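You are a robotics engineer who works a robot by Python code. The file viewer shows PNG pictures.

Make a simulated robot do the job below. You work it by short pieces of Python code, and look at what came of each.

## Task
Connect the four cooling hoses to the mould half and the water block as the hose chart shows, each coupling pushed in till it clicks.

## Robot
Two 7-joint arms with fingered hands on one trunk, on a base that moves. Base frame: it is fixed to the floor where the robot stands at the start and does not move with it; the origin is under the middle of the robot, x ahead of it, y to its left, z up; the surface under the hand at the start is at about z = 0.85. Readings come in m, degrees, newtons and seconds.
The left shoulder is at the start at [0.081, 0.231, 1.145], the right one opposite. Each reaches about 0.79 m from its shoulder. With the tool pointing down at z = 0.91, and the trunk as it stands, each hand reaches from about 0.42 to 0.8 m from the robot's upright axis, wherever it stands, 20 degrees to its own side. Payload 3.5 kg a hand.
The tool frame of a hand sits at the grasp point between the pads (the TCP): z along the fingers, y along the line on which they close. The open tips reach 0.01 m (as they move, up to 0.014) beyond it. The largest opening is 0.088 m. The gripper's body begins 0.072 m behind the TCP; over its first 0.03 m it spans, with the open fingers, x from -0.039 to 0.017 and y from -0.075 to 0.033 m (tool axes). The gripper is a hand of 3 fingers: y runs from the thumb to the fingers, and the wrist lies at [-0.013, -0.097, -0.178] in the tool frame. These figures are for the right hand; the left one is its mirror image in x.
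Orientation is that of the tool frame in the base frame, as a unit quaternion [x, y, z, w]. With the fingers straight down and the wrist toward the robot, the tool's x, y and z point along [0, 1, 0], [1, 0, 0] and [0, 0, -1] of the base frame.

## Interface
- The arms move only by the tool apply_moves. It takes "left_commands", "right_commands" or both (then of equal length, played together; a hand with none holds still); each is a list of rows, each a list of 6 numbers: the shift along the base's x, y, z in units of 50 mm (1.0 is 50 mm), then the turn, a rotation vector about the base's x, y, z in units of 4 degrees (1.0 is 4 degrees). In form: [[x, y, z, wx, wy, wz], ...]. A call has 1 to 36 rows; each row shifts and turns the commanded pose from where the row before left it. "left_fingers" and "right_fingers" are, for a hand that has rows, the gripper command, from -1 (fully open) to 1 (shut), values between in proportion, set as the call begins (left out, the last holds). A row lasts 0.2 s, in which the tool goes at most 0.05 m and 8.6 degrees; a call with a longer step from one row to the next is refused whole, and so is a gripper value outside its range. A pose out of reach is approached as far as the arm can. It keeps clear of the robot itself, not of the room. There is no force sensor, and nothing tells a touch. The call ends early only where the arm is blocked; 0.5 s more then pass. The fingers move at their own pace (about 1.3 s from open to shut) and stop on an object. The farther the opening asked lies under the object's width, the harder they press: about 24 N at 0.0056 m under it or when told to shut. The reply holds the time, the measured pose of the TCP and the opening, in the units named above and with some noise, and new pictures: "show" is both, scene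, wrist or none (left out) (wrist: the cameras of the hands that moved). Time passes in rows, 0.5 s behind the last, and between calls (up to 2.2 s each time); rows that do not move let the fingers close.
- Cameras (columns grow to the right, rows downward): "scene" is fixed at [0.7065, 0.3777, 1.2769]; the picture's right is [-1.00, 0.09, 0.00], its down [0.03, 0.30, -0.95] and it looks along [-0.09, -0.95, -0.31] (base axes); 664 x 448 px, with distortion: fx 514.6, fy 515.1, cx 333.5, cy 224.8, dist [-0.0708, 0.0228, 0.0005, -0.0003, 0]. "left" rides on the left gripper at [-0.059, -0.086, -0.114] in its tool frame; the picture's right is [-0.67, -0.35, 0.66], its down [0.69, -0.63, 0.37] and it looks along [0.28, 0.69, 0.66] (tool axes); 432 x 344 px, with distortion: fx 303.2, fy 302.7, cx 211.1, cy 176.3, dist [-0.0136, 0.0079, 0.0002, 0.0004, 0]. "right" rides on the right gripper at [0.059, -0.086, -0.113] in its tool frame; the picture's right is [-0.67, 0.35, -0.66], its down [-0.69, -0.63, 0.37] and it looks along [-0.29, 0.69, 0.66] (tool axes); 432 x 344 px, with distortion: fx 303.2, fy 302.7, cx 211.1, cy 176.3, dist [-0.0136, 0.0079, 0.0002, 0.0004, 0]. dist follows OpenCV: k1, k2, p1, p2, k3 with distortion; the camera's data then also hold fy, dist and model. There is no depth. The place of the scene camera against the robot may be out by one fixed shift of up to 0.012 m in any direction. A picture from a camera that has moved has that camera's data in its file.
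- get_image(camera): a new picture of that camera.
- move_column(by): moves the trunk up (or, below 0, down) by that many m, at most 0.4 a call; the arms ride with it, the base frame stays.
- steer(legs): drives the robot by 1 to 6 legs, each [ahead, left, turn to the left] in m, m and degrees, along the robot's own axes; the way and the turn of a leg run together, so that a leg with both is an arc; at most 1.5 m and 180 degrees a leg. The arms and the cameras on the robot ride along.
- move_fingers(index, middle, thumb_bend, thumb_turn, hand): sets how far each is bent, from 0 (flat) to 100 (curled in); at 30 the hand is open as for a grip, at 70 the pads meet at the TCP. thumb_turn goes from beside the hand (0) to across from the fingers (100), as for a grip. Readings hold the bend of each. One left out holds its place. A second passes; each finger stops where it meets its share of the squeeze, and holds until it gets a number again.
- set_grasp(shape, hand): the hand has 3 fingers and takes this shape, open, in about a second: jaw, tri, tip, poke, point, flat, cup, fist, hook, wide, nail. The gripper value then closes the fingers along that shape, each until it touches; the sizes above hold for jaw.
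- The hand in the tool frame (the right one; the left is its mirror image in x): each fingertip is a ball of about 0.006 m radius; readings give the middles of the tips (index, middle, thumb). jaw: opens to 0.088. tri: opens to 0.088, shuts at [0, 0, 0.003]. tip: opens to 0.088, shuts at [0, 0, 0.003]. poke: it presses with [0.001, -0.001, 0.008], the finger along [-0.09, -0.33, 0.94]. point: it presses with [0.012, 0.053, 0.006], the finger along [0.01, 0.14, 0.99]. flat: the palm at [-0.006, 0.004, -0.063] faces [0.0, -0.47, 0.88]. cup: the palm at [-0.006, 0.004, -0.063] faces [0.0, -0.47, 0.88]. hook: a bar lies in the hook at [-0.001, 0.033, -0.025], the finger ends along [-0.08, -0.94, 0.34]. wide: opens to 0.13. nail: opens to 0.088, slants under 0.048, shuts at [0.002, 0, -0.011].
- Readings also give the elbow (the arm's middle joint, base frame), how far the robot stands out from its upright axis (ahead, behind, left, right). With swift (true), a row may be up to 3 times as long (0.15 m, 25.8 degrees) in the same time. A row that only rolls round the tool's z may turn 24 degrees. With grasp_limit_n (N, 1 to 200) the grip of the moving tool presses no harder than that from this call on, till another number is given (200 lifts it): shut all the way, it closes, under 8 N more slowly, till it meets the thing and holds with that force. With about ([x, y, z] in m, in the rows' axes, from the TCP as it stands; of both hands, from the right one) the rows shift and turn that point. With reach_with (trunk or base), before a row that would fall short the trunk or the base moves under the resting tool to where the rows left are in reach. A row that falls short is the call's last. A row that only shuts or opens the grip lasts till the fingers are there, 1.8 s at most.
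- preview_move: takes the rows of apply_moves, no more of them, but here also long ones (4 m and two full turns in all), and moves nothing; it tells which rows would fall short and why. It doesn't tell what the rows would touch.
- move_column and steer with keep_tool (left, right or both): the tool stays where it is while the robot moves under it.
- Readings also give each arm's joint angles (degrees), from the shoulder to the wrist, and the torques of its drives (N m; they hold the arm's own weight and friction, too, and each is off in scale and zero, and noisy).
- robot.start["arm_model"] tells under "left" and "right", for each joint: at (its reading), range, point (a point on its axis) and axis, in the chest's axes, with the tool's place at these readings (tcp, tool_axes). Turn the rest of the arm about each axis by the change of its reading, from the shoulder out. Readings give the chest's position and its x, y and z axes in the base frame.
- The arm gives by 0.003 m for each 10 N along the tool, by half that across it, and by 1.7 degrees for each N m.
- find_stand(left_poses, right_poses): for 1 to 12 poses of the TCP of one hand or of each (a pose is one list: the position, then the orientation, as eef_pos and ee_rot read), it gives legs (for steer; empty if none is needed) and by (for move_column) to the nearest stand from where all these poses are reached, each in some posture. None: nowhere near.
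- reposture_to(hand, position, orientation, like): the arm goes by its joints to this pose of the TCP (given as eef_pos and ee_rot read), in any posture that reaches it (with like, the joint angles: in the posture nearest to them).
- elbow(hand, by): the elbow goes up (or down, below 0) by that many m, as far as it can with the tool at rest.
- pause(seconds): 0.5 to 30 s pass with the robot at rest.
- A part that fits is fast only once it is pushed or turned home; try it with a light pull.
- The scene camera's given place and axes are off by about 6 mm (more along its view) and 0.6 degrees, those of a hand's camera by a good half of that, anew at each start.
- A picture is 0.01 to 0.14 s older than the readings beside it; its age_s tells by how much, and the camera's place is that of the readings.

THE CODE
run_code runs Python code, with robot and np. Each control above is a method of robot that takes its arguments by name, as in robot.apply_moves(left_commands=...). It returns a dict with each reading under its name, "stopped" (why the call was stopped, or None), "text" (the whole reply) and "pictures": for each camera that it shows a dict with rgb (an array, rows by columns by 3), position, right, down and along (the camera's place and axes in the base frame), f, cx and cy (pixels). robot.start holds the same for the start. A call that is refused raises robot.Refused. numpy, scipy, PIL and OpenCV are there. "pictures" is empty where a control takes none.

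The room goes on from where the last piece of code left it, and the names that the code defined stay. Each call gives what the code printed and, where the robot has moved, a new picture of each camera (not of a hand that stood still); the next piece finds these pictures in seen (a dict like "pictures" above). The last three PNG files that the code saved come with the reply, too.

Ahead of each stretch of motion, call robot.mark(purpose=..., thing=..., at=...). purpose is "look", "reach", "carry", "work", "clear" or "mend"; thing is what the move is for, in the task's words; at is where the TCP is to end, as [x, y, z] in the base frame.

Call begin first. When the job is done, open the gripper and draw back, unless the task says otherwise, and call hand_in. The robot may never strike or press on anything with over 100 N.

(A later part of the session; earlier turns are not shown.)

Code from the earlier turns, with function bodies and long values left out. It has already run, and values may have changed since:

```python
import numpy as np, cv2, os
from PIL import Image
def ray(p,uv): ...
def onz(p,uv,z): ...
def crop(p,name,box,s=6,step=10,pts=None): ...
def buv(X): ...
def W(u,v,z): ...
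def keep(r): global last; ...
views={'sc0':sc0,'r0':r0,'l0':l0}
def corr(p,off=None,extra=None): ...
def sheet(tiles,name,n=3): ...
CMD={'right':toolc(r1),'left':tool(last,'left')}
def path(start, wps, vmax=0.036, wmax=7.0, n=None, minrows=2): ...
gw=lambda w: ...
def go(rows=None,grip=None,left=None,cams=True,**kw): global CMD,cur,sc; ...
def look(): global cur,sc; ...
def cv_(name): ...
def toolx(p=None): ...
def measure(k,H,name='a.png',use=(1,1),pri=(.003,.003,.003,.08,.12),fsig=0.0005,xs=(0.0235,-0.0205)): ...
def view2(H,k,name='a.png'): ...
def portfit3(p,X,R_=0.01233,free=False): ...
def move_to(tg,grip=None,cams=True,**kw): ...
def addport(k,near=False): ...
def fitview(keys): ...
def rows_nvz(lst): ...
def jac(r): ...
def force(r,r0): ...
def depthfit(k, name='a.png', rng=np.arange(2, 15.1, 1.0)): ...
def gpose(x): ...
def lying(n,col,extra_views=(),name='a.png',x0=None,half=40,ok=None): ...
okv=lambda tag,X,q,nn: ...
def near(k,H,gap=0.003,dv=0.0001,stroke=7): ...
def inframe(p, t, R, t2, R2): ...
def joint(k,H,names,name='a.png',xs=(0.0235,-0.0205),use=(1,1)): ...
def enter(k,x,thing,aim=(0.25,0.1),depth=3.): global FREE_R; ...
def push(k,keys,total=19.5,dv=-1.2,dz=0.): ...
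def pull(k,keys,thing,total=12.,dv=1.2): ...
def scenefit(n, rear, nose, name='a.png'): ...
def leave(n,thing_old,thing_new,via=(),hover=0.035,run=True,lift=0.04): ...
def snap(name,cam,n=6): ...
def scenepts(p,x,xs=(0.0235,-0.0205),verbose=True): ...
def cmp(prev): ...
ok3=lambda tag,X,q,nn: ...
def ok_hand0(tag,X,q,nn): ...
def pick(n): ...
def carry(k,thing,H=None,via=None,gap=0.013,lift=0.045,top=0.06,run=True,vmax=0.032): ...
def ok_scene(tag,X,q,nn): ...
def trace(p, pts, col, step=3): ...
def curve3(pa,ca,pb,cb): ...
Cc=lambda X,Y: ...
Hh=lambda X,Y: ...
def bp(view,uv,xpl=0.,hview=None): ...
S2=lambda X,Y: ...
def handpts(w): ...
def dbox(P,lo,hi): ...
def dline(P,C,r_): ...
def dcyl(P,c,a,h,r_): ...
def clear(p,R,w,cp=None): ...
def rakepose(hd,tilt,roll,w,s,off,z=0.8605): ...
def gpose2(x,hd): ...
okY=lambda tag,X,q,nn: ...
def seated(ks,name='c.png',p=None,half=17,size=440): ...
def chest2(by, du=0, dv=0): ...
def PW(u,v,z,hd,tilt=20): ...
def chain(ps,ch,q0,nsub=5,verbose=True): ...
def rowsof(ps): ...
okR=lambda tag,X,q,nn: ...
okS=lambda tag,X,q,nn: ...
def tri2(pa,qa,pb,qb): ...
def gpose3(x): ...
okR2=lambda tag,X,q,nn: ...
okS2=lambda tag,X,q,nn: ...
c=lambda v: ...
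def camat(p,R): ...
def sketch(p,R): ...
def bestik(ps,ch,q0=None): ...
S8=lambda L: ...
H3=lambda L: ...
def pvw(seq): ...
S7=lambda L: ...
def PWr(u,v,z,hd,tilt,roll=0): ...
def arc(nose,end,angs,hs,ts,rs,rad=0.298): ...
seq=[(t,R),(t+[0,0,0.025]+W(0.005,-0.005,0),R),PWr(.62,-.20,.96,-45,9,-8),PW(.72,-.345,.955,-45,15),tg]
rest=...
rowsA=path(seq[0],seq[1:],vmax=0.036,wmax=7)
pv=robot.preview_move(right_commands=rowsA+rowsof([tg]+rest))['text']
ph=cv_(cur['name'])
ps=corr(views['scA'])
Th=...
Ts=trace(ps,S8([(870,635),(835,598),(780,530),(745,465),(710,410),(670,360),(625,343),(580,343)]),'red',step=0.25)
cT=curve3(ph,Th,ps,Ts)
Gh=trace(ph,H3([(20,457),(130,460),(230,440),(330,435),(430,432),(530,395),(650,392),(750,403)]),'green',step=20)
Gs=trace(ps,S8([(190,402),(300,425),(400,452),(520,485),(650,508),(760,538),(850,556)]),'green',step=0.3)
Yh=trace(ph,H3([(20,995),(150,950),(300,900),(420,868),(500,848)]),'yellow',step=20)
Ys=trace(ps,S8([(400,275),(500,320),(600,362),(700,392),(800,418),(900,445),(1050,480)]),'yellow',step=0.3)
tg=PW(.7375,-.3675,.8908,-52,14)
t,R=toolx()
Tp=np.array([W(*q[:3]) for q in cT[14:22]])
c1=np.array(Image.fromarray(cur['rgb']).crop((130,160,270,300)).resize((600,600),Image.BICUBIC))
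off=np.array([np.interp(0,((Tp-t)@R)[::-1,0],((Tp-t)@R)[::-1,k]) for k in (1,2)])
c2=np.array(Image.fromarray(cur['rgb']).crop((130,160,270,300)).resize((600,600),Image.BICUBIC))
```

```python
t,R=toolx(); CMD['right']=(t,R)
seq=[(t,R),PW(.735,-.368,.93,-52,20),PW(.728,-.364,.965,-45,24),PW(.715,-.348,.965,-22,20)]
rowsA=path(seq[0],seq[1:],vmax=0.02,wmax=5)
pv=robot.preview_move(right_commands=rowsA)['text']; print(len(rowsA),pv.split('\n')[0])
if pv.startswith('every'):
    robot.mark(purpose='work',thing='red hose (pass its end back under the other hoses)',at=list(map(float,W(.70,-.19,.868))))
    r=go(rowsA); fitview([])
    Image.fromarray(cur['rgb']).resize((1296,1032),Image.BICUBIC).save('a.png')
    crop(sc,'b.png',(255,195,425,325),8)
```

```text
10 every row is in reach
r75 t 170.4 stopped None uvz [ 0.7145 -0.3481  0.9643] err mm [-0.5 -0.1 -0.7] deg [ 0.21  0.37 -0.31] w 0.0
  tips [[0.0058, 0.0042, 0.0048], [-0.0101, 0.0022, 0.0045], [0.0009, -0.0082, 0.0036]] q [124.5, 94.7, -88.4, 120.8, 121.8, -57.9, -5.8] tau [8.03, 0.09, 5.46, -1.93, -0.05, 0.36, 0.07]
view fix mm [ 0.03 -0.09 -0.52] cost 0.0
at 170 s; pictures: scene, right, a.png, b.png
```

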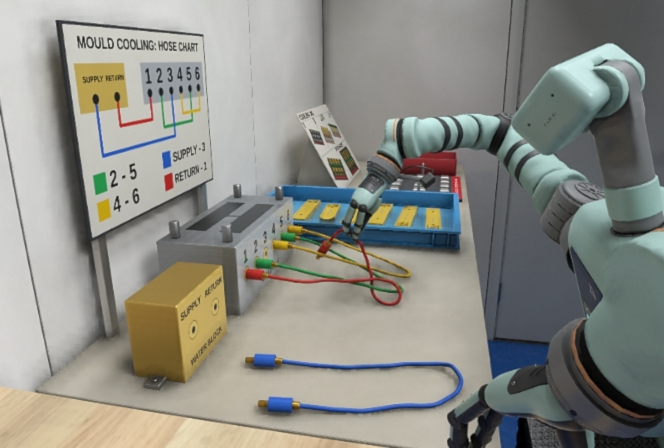

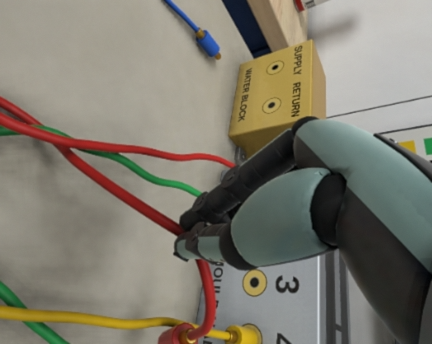

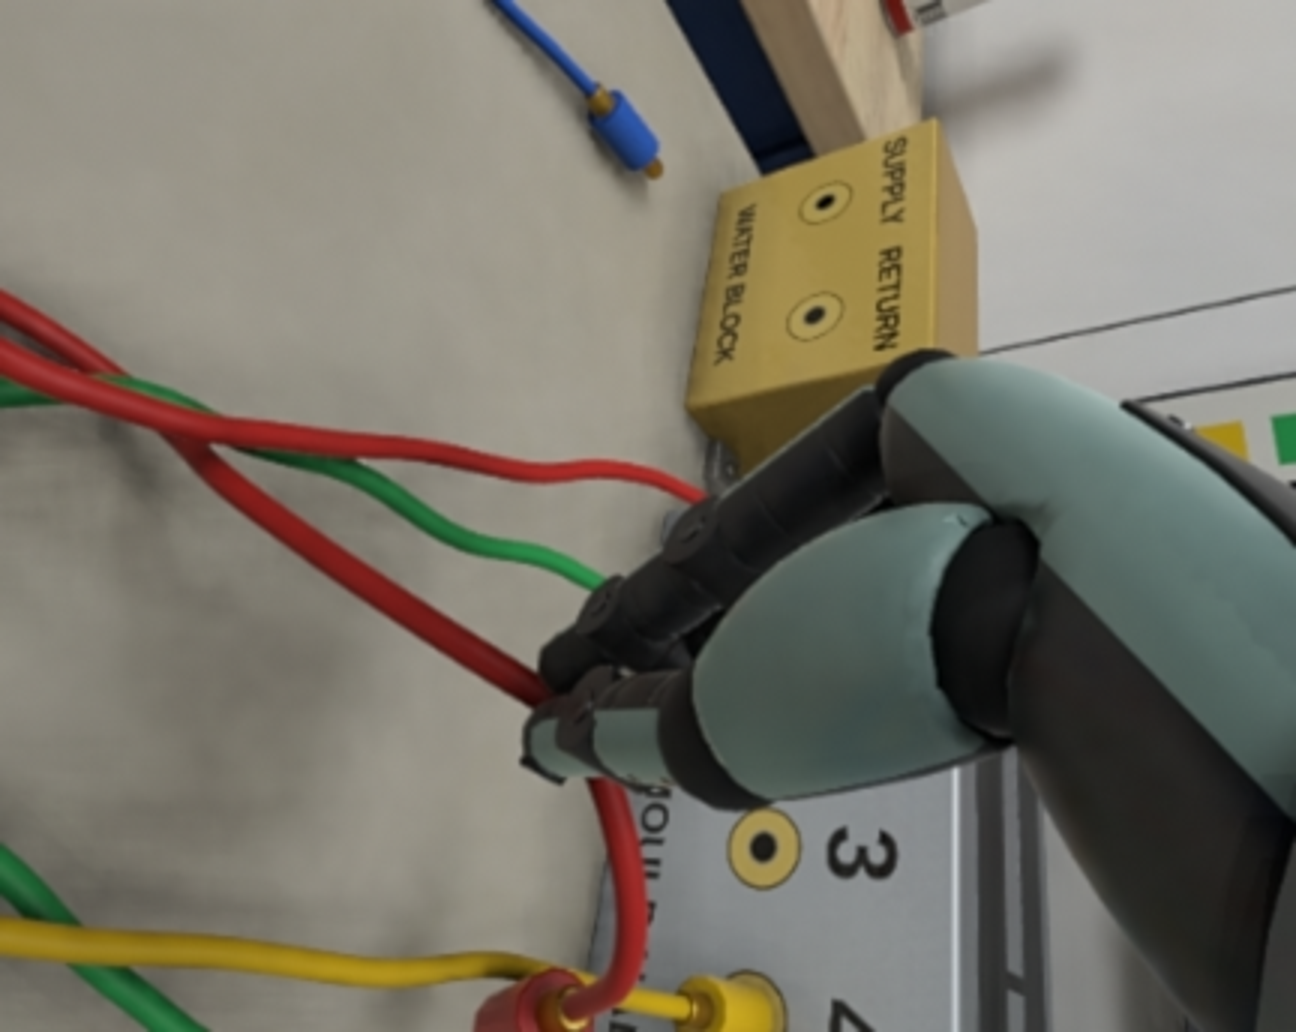

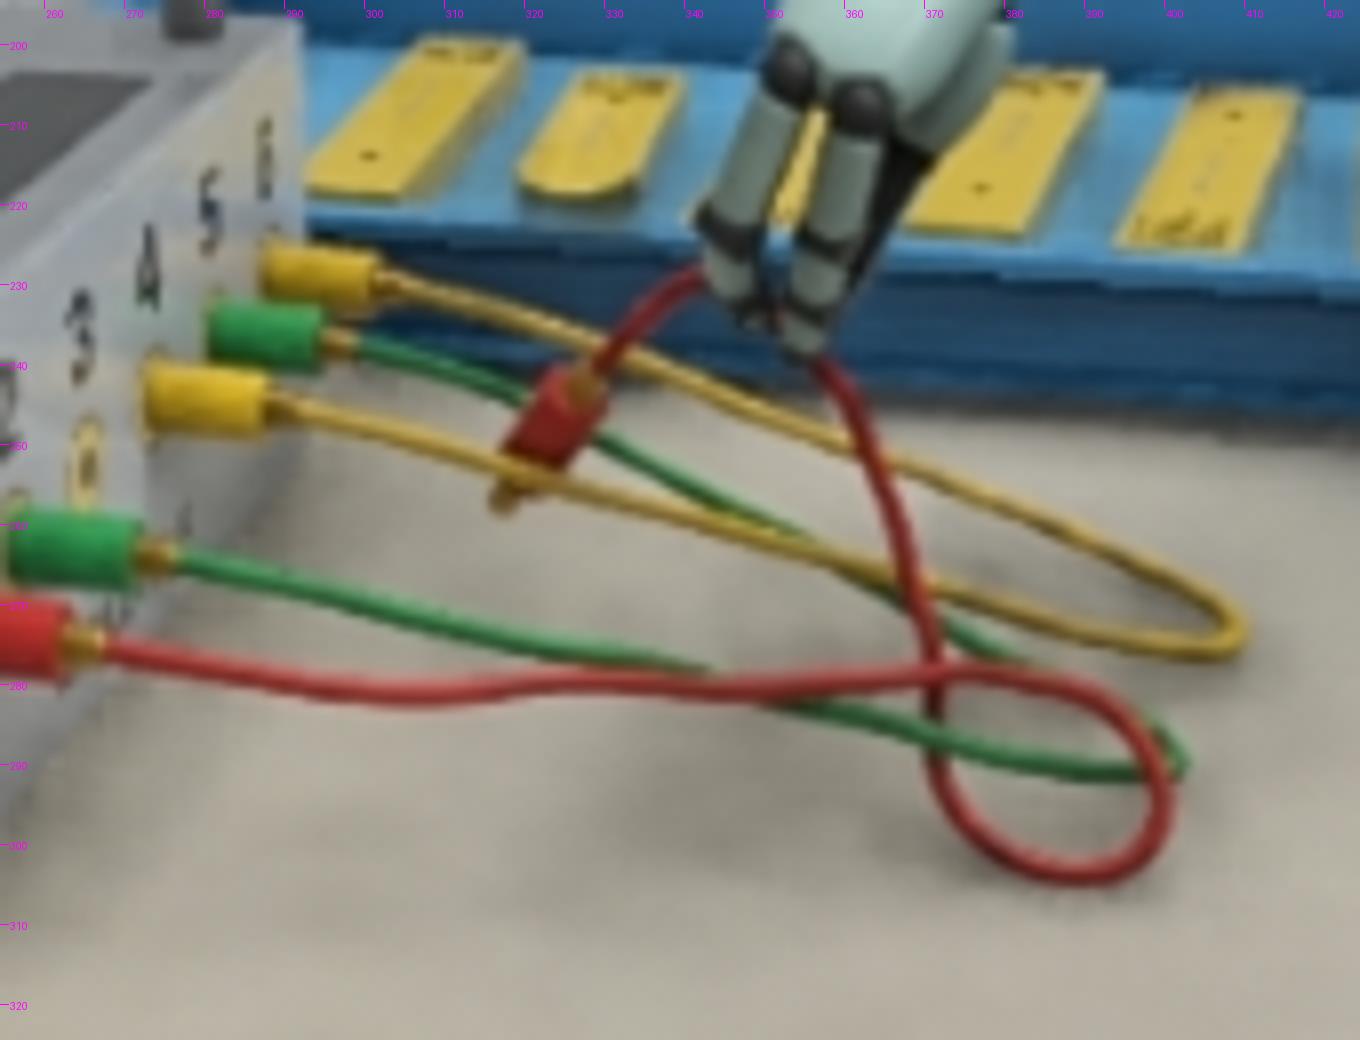

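```python
ph=cv_(cur['name']); ps=corr(sc)
ft,e=tri2(ph,(187,336.5),ps,(327,243.2)); print('ferrule foot',buv(ft),e)
o,d=ray(ps,(317,257)); ts=np.arange(0.9,1.3,0.0005); P=o+ts[:,None]*d; dd=np.abs(np.linalg.norm(P-ft,axis=1)-0.043); print('tip cands',[buv(P[j]) for j in np.argsort(dd)[:4]])
S8b=lambda L:[(255+x/8-.5,195+y/8-.5) for x,y in L]
Yh=trace(ph,H3([(20,938),(150,945),(300,965),(400,972),(490,964)]),'yellow',step=25)
Ys=trace(ps,S8b([(320,412),(420,437),(520,470),(620,500),(720,525),(820,555),(930,590),(1050,630)]),'yellow',step=0.3)
print(np.round(curve3(ph,Yh,ps,Ys),3))
Gh=trace(ph,H3([(260,455),(340,470),(420,520),(500,548),(590,582)]),'green',step=14)
Gs=trace(ps,S8b([(190,565),(300,588),(400,615),(520,645),(640,662)]),'green',step=0.3)
print(np.round(curve3(ph,Gh,ps,Gs),3))
```

```text
ferrule foot [ 0.7771 -0.3969  0.9247] 0.00024752271231679503
tip cands [array([ 0.789 , -0.359 ,  0.9082]), array([ 0.8006, -0.4057,  0.8896]), array([ 0.8005, -0.4052,  0.8898]), array([ 0.7889, -0.3586,  0.9084])]
[[ 0.684 -0.399  0.877  0.177]
 [ 0.695 -0.399  0.88   0.155]
 [ 0.708 -0.398  0.883  0.091]
 [ 0.722 -0.397  0.886  0.165]
 [ 0.737 -0.397  0.891  0.212]
 [ 0.755 -0.396  0.894  0.15 ]
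 [ 0.773 -0.392  0.899  0.016]]
[[ 0.693 -0.296  0.873 29.602]
 [ 0.701 -0.293  0.877 24.907]
 [ 0.709 -0.291  0.881 19.963]
 [ 0.718 -0.291  0.885 14.504]
 [ 0.727 -0.294  0.889  9.073]
 [ 0.736 -0.296  0.895  3.541]
 [ 0.746 -0.295  0.899  0.017]
 [ 0.759 -0.291  0.902  0.179]
 [ 0.775 -0.288  0.903  0.099]]
at 170 s; pictures: none, as the robot has not moved
```

```python
t,R=toolx(); CMD['right']=(t,R)
seq=[(t,R),PW(.714,-.345,.99,-18,22),PW(.712,-.328,.99,-2,20),PW(.712,-.325,.945,0,17),PW(.70,-.325,.905,0,10),PW(.692,-.325,.878,0,5)]
rowsA=path(seq[0],seq[1:],vmax=0.018,wmax=4.5)
rest=[PW(.69,-.26,.868,15,0),PW(.69,-.18,.868,25,0)]
pv=robot.preview_move(right_commands=rowsA+rowsof([seq[-1]]+rest))['text']; print(len(rowsA),pv.split('\n')[0])
if pv.startswith('every'):
    r=go(rowsA); fitview([])
    Image.fromarray(cur['rgb']).resize((1296,1032),Image.BICUBIC).save('a.png')
    crop(sc,'b.png',(255,215,425,345),8)
```

```text
13 every row is in reach
r76 t 173.5 stopped None uvz [ 0.6923 -0.3252  0.8777] err mm [ 0.3 -0.2 -0.3] deg [-0.03 -0.06  0.36] w 0.0
  tips [[0.0046, 0.0042, 0.0047], [-0.0105, 0.0019, 0.0038], [0.0009, -0.0082, 0.0036]] q [110.3, 85.7, -88.7, 111.5, 146.5, -61.3, -39.5] tau [10.43, 2.96, 5.92, -1.08, 0.18, 0.23, 0.06]
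view fix mm [ 0.38  0.25 -0.35] cost 0.0
at 174 s; pictures: scene, right, a.png, b.png
```

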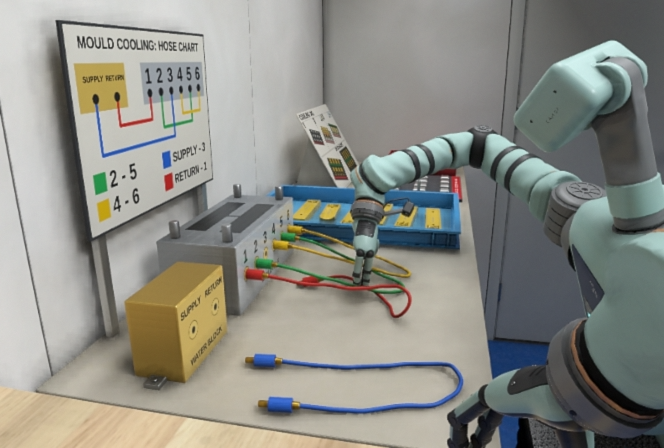

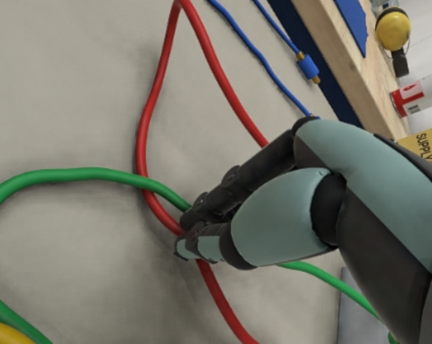

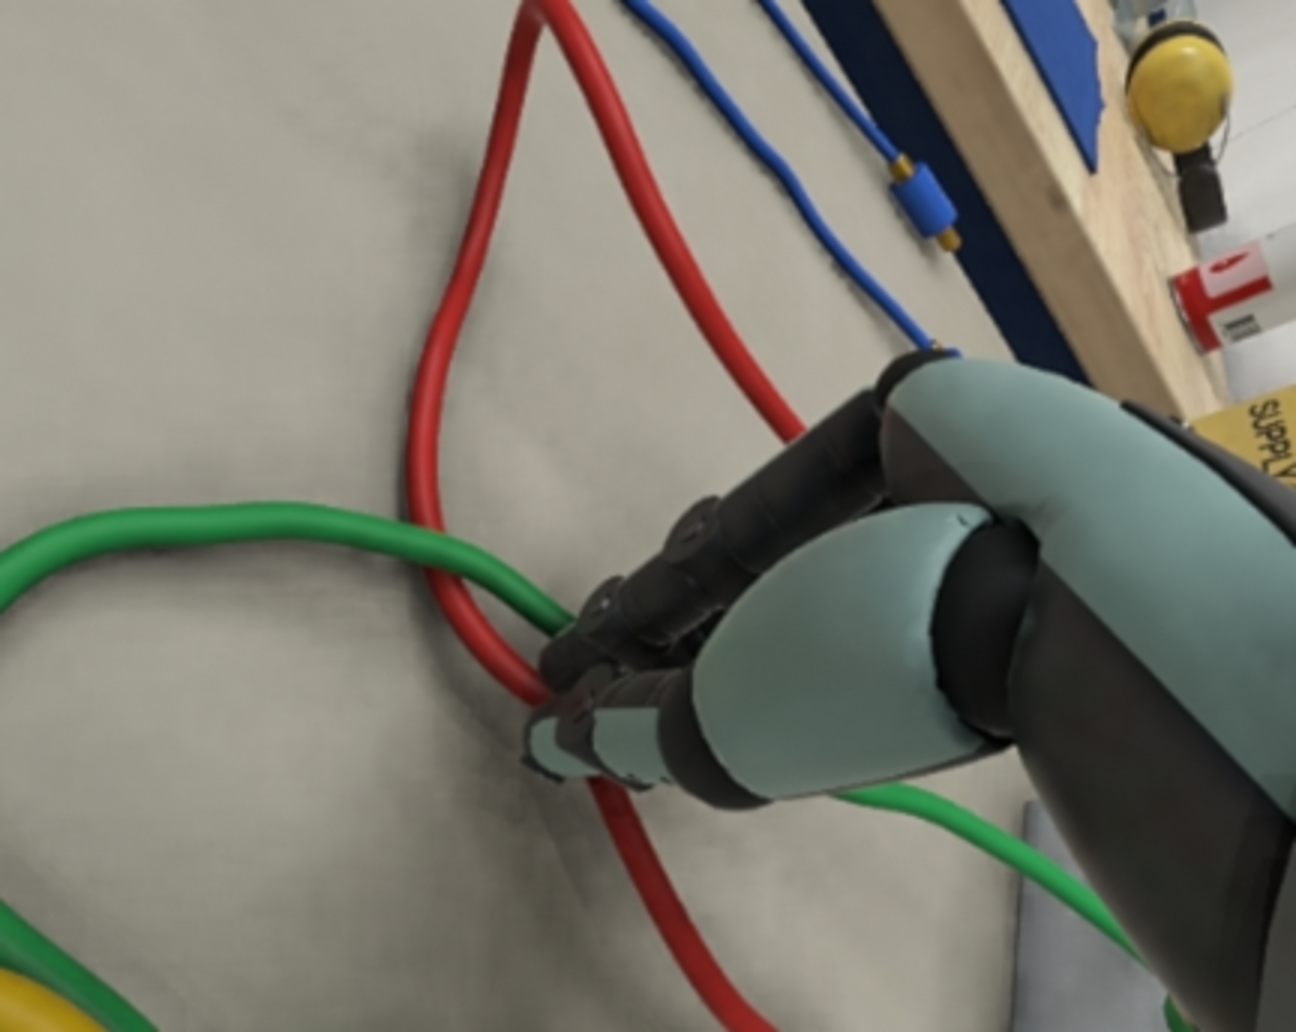

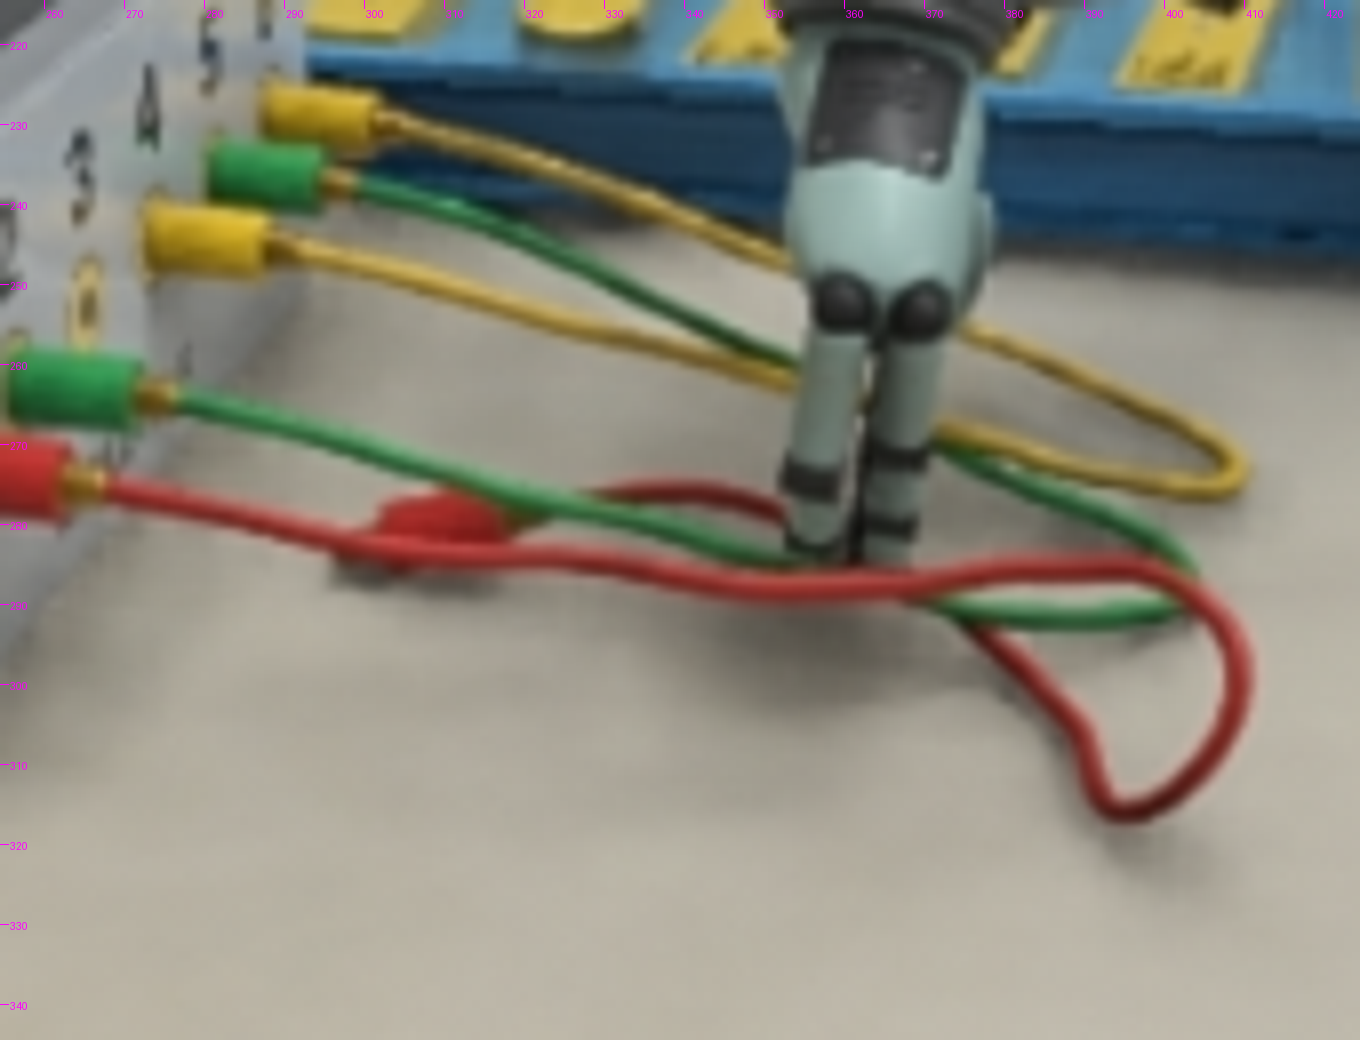

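```python
t,R=toolx(); CMD['right']=(t,R); r0=last
seq=[(t,R),PW(.692,-.312,.867,6,2),PW(.692,-.26,.865,22,1),PW(.695,-.205,.865,36,1)]
rowsA=path(seq[0],seq[1:],vmax=0.02,wmax=5)
pv=robot.preview_move(right_commands=rowsA)['text']; print(len(rowsA),pv.split('\n')[0])
if pv.startswith('every'):
    r=go(rowsA); fitview([])
    Image.fromarray(cur['rgb']).resize((1296,1032),Image.BICUBIC).save('a.png')
    crop(sc,'b.png',(235,225,445,385),6)
```

```text
9 every row is in reach
  moving right 23
r77 t 175.7 stopped None uvz [ 0.6962 -0.2054  0.8641] err mm [ 1.2 -0.4 -0.9] deg [-0.11  0.13 -0.09] w 0.0
  tips [[0.0049, 0.0021, 0.0048], [-0.0103, 0.0001, 0.0031], [0.0008, -0.0088, 0.0046]] q [107.9, 56.0, -80.5, 91.4, 159.3, -86.5, -50.1] tau [13.07, 0.26, 6.18, 1.14, 1.31, 0.53, 0.05]
view fix mm [ 0.33  0.13 -0.12] cost 0.0
at 176 s; pictures: scene, right, a.png, b.png
```

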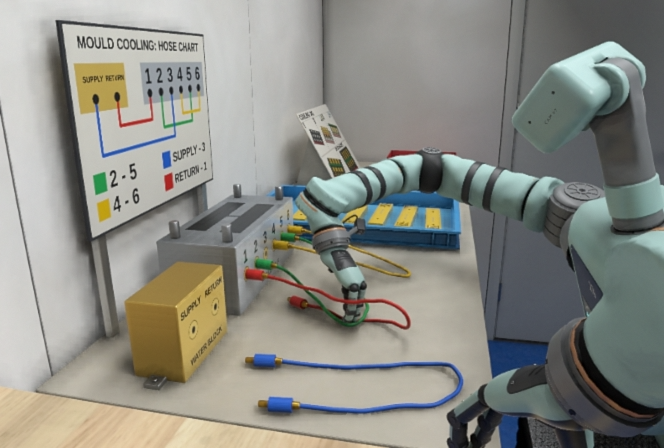

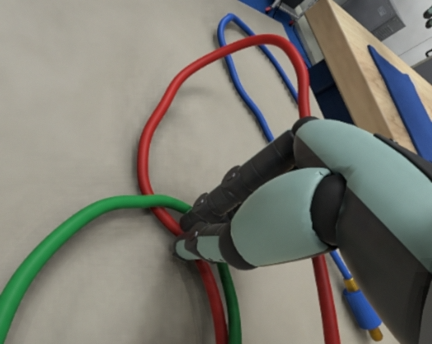

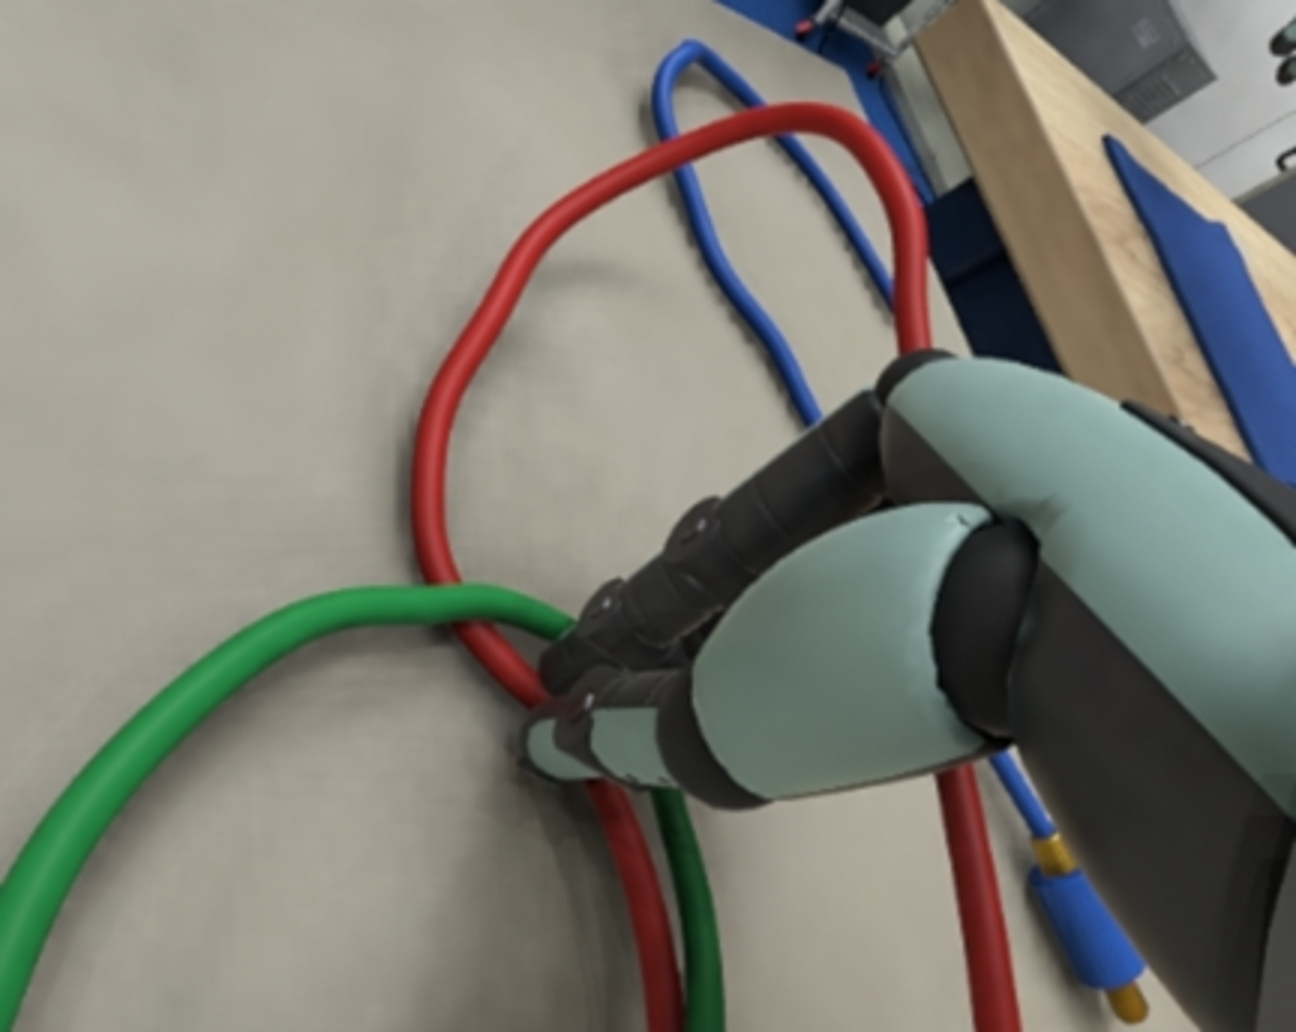

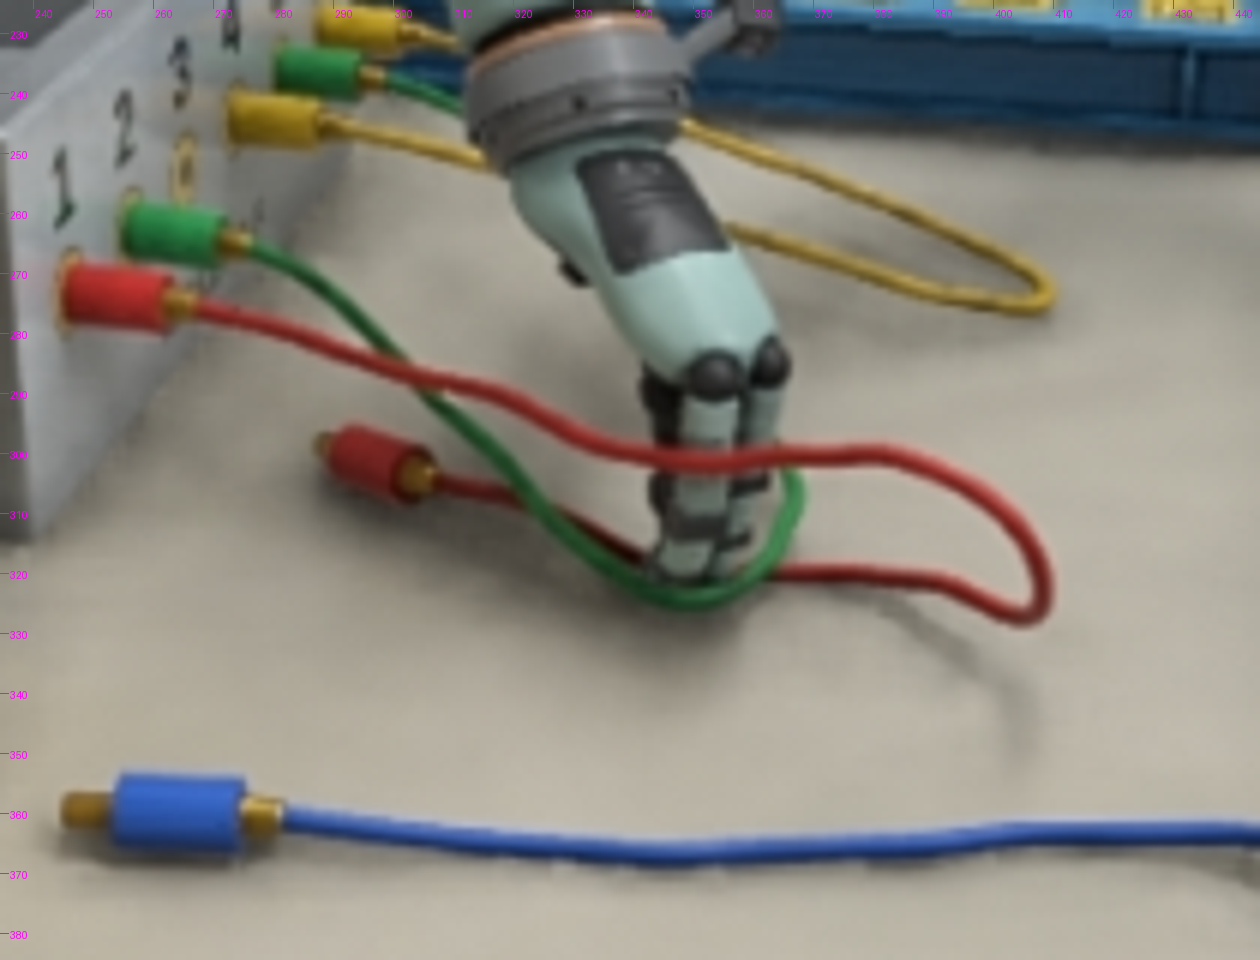

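```python
t,R=toolx(); CMD['right']=(t,R); print(buv(onz(corr(sc),(296,301.5),0.8615)))
tg=PW(.785,-.238,.955,-22,20)
seq=[(t,R),(t+W(0.004,-0.008,0.012),R),PW(.705,-.228,.925,28,4),PW(.735,-.235,.965,8,11),tg]
rowsA=path(seq[0],seq[1:],vmax=0.022,wmax=7)
pv=robot.preview_move(right_commands=rowsA)['text']; print(len(rowsA),pv.split('\n')[0])
if pv.startswith('every'):
    robot.mark(purpose='clear',thing='red hose',at=list(map(float,t))); go([[0]*6],grip=gw(0.012),cams=False)
    robot.mark(purpose='reach',thing='red hose coupling',at=list(map(float,W(.80,-.252,.863))))
    r=go(rowsA); fitview([])
    Image.fromarray(cur['rgb']).resize((1296,1032),Image.BICUBIC).save('a.png')
    crop(snap('scA','scene',16),'b.png',(235,225,445,385),6)
```

```text
[ 0.8034 -0.2522  0.8615]
12 every row is in reach
r78 t 180.1 stopped None uvz [ 0.7841 -0.2367  0.9556] err mm [-0.9  1.3  0.6] deg [-0.12 -0.31 -0.02] w 0.012
  tips [[0.0051, 0.0125, 0.0037], [-0.0102, 0.0131, 0.0029], [0.0002, -0.0117, 0.0031]] q [120.5, 69.1, -83.3, 105.4, 110.1, -58.7, 7.7] tau [12.34, 2.22, 5.93, -1.95, -0.14, 0.21, 0.04]
view fix mm [-0.27 -0.37 -0.03] cost 0.0
at 180 s; pictures: scene, right, a.png, b.png
```

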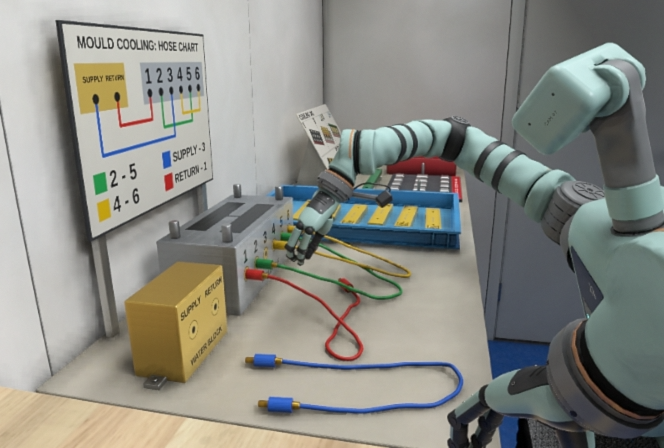

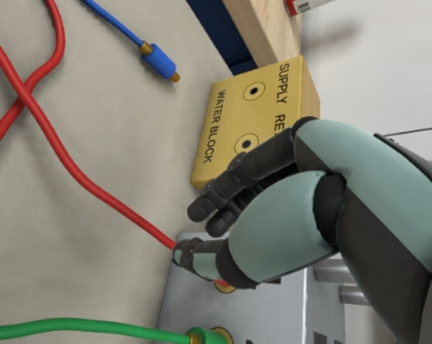

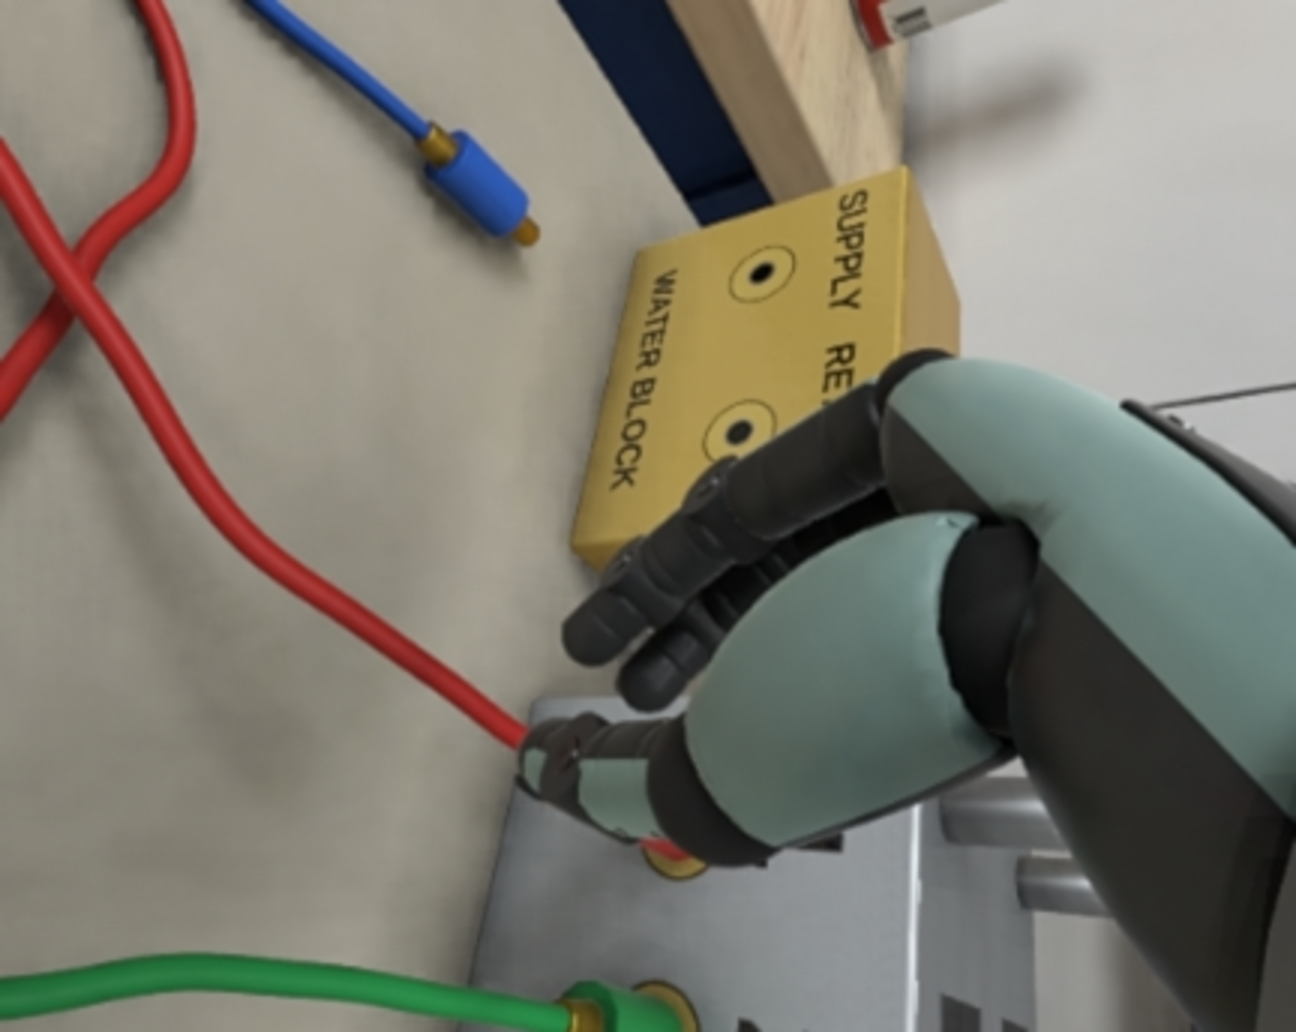

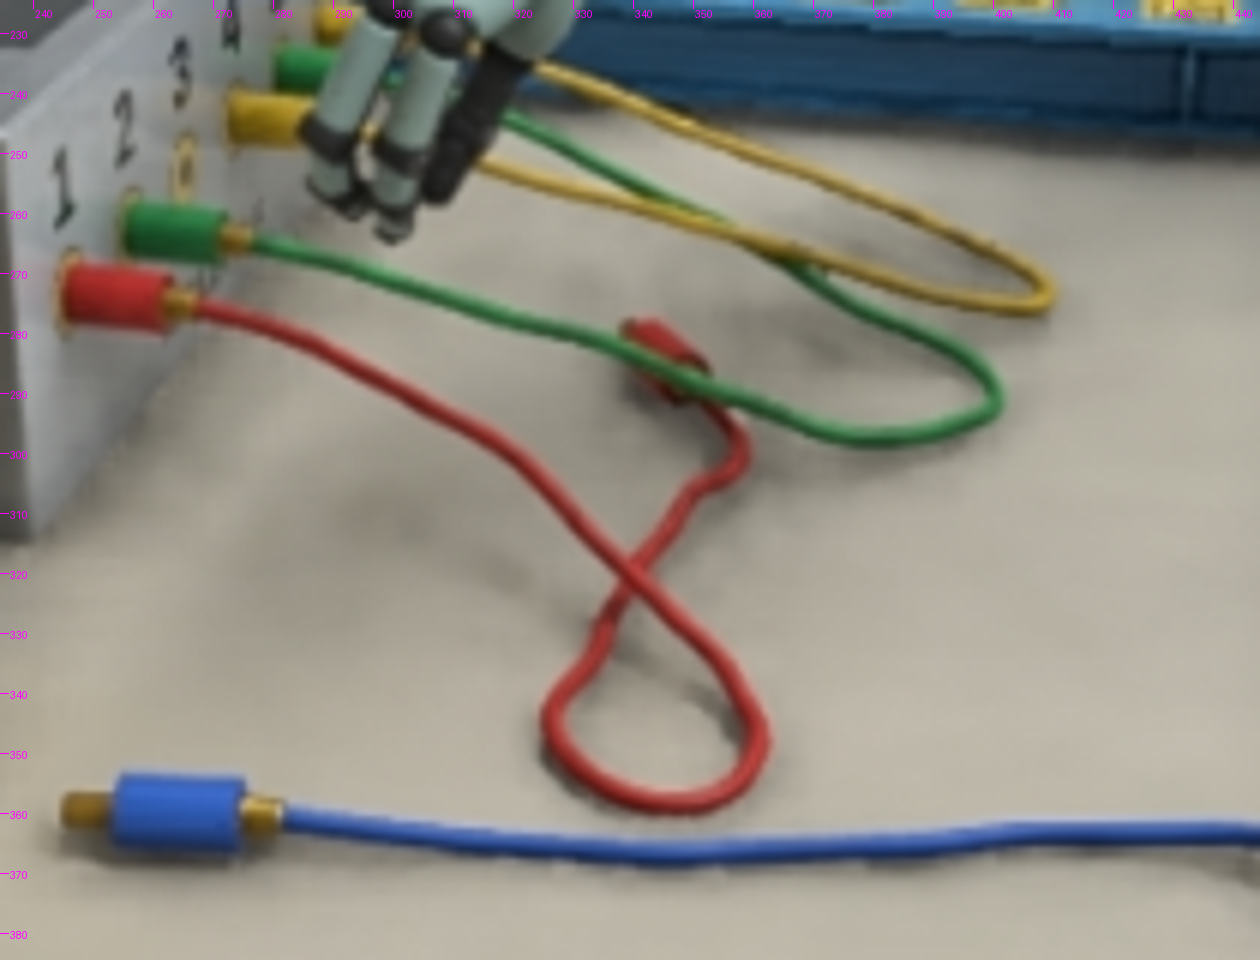

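```python
ph=cv_(cur['name']); ps=corr(views['scA'])
S6=lambda L:[(235+x/6-.5,225+y/6-.5) for x,y in L]
Ls=trace(ps,S6([(720,665),(752,715),(760,755),(735,790),(680,804),(620,797),(570,765),(550,720),(570,685),(600,650),(615,605),(660,545),(700,492),(738,470),(738,440),(712,408)]),'red',step=3)
for q in Ls: print(np.round(q,1),buv(onz(ps,q,0.855))[:2],buv(onz(ps,q,0.86))[:2])
Lh=trace(ph,H3([(150,5),(175,70),(182,140),(160,190),(115,225),(88,258)]),'red',step=8)
Ls2=trace(ps,S6([(680,804),(620,797),(570,765),(550,720),(570,685),(600,650),(615,605)]),'red',step=0.25)
print(np.round(curve3(ph,Lh,ps,Ls2),4))
Ah=trace(ph,H3([(10,165),(70,280),(150,400),(235,535),(350,618),(500,728)]),'red',step=20)
As=trace(ps,S6([(210,312),(310,348),(410,400),(510,455),(580,525),(660,600),(720,665)]),'red',step=0.25)
print(np.round(curve3(ph,Ah,ps,As),3))
print('blue',[buv(onz(ps,q,0.855))[:2].tolist() for q in S6([(300,820),(450,840),(570,849),(680,852),(800,848)])])
print('Ra',buv(onz(ps,S6([(668,355)])[0],0.8608)))
```

```text
[355. 335.] [ 0.6804 -0.1651] [ 0.6789 -0.1564]
[356.4 337.1] [ 0.677  -0.1589] [ 0.6756 -0.1503]
[358.  339.8] [ 0.6733 -0.151 ] [ 0.672  -0.1426]
[359.6 342.7] [ 0.6694 -0.1428] [ 0.6681 -0.1345]
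[360.8 345.7] [ 0.6661 -0.1343] [ 0.6649 -0.126 ]
[360.9 348.7] [ 0.6646 -0.1256] [ 0.6634 -0.1174]
[360.  351.2] [ 0.6649 -0.1181] [ 0.6636 -0.11  ]
[358.5 353.6] [ 0.666  -0.1111] [ 0.6647 -0.1031]
[356.4 355.6] [ 0.6682 -0.1051] [ 0.6669 -0.0972]
[353.9 356.9] [ 0.6712 -0.1008] [ 0.6699 -0.0929]
[351.2 357.8] [ 0.6749 -0.0976] [ 0.6735 -0.0897]
[348.1 358.1] [ 0.6791 -0.0959] [ 0.6777 -0.0881]
[345.1 358. ] [ 0.6836 -0.0952] [ 0.6821 -0.0874]
[342.2 357.6] [ 0.6881 -0.0956] [ 0.6866 -0.0877]
[339.4 356.8] [ 0.6926 -0.0969] [ 0.6911 -0.0891]
[336.8 355.8] [ 0.6971 -0.099 ] [ 0.6954 -0.0911]
[334.3 354.4] [ 0.7014 -0.1019] [ 0.6998 -0.094 ]
[332.  352.7] [ 0.7058 -0.1059] [ 0.7041 -0.098 ]
[329.8 350.7] [ 0.7103 -0.1108] [ 0.7085 -0.1028]
[328.  348.3] [ 0.7144 -0.1172] [ 0.7126 -0.1091]
[327.  345.8] [ 0.7176 -0.1241] [ 0.7157 -0.1159]
[326.9 343.2] [ 0.7195 -0.1316] [ 0.7176 -0.1233]
[328.  340.5] [ 0.7195 -0.1402] [ 0.7177 -0.1318]
[330. 338.] [ 0.718  -0.1482] [ 0.7161 -0.1397]
[332.2 335.8] [ 0.7161 -0.1557] [ 0.7142 -0.1471]
[333.8 333.4] [ 0.715  -0.1637] [ 0.7131 -0.155 ]
[334.9 330.8] [ 0.7149 -0.1724] [ 0.7131 -0.1637]
[335.8 327.9] [ 0.7155 -0.1822] [ 0.7137 -0.1733]
[337.2 325.2] [ 0.715  -0.1916] [ 0.7131 -0.1826]
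[338.9 322.9] [ 0.7138 -0.2002] [ 0.7119 -0.1911]
[340.4 320.3] [ 0.7131 -0.2097] [ 0.7113 -0.2005]
[341.9 317.5] [ 0.7124 -0.2198] [ 0.7106 -0.2105]
[343.8 315.2] [ 0.7107 -0.2287] [ 0.7089 -0.2193]
[345.8 312.9] [ 0.7089 -0.2379] [ 0.7071 -0.2284]
[347.4 310.3] [ 0.7079 -0.2483] [ 0.7061 -0.2386]
[349.  307.7] [ 0.707  -0.2589] [ 0.7052 -0.2491]
[351.4 305.4] [ 0.7044 -0.2686] [ 0.7027 -0.2587]
[354.4 304.1] [ 0.6999 -0.2747] [ 0.6983 -0.2648]
[356.5 302.7] [ 0.6971 -0.281 ] [ 0.6955 -0.271 ]
[357.7 300.7] [ 0.6962 -0.2896] [ 0.6946 -0.2795]
[357.6 297.4] [ 0.6987 -0.3034] [ 0.697  -0.2931]
[355.3 294.8] [ 0.7047 -0.3138] [ 0.703  -0.3034]
[353.1 293.7] [ 0.7096 -0.3178] [ 0.7078 -0.3073]
[[ 0.6997 -0.0996  0.8557  0.1099]
 [ 0.7034 -0.1025  0.8564  0.2472]
 [ 0.7073 -0.1054  0.856   0.2804]
 [ 0.7106 -0.11    0.8567  0.2105]
 [ 0.7098 -0.1279  0.8719  0.0856]
 [ 0.714  -0.1278  0.8663  0.0662]
 [ 0.718  -0.1277  0.8595  0.0477]
 [ 0.7197 -0.132   0.8566  0.3156]
 [ 0.7198 -0.1374  0.855   0.0608]
 [ 0.7182 -0.1444  0.8557  0.0766]
 [ 0.7164 -0.1506  0.8558  0.1565]
 [ 0.7151 -0.157   0.8561  0.0965]
 [ 0.715  -0.1624  0.855   0.0492]]
[[ 0.693 -0.166  0.867  0.035]
 [ 0.701 -0.173  0.87   0.215]
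 [ 0.708 -0.181  0.874  0.069]
 [ 0.717 -0.186  0.875  0.122]
 [ 0.725 -0.192  0.878  0.287]
 [ 0.732 -0.2    0.882  0.151]
 [ 0.741 -0.207  0.885  0.164]
 [ 0.749 -0.213  0.888  0.286]
 [ 0.758 -0.217  0.891  0.067]
 [ 0.769 -0.22   0.895  0.119]
 [ 0.781 -0.222  0.899  0.131]
 [ 0.793 -0.225  0.903  0.022]
 [ 0.806 -0.229  0.907  0.221]]
blue [[0.7698672295558368, -0.069543842890778], [0.7314370173829828, -0.06821634219345772], [0.7019613450697022, -0.07004145152824211], [0.675611346782908, -0.07385250172173859], [0.6474171753217779, -0.08102777909739681]]
Ra [ 0.7292 -0.3481  0.8608]
at 180 s; pictures: none, as the robot has not moved
```

```python
t,R=toolx(); CMD['right']=(t,R)
tg=PW(.7075,-.1075,.885,-48,2)
rest=[PW(.7075,-.1075,.861,-48,2),PW(.715,-.085,.88,-43,2),PW(.73,-.035,.895,-30,2),PW(.755,-.05,.98,-15,2),PW(.77,-.11,1.07,0,2),PW(.765,-.14,1.115,10,2),PW(.70,-.15,1.04,10,2),PW(.60,-.16,.88,5,2)]
rowsA=path((t,R),[PW(.73,-.135,.94,-42,6),tg],vmax=0.034,wmax=7)
pv=robot.preview_move(right_commands=rowsA+rowsof([tg]+rest))['text']; print(len(rowsA),pv.split('\n')[0])
if pv.startswith('every'):
    robot.mark(purpose='mend',thing='red hose (lift it out from under the green one)',at=list(map(float,rest[0][0])))
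    r=go(rowsA,grip=gw(0.02)); fitview([])
    Image.fromarray(cur['rgb']).resize((1296,1032),Image.BICUBIC).save('a.png')
```

```text
7 every row is in reach
r79 t 181.9 stopped None uvz [ 0.7075 -0.1065  0.8847] err mm [ 0.   1.  -0.3] deg [-0.21  0.17  0.12] w 0.0176
  tips [[0.0047, 0.016, 0.004], [-0.0103, 0.0151, 0.0036], [-0.0009, -0.016, 0.0028]] q [127.5, 49.3, -94.3, 112.1, 91.5, -58.7, 73.1] tau [12.21, 3.22, 5.94, -2.19, -0.14, 0.17, 0.03]
view fix mm [0.5  0.36 0.38] cost 0.0
at 182 s; pictures: scene, right, a.png
```

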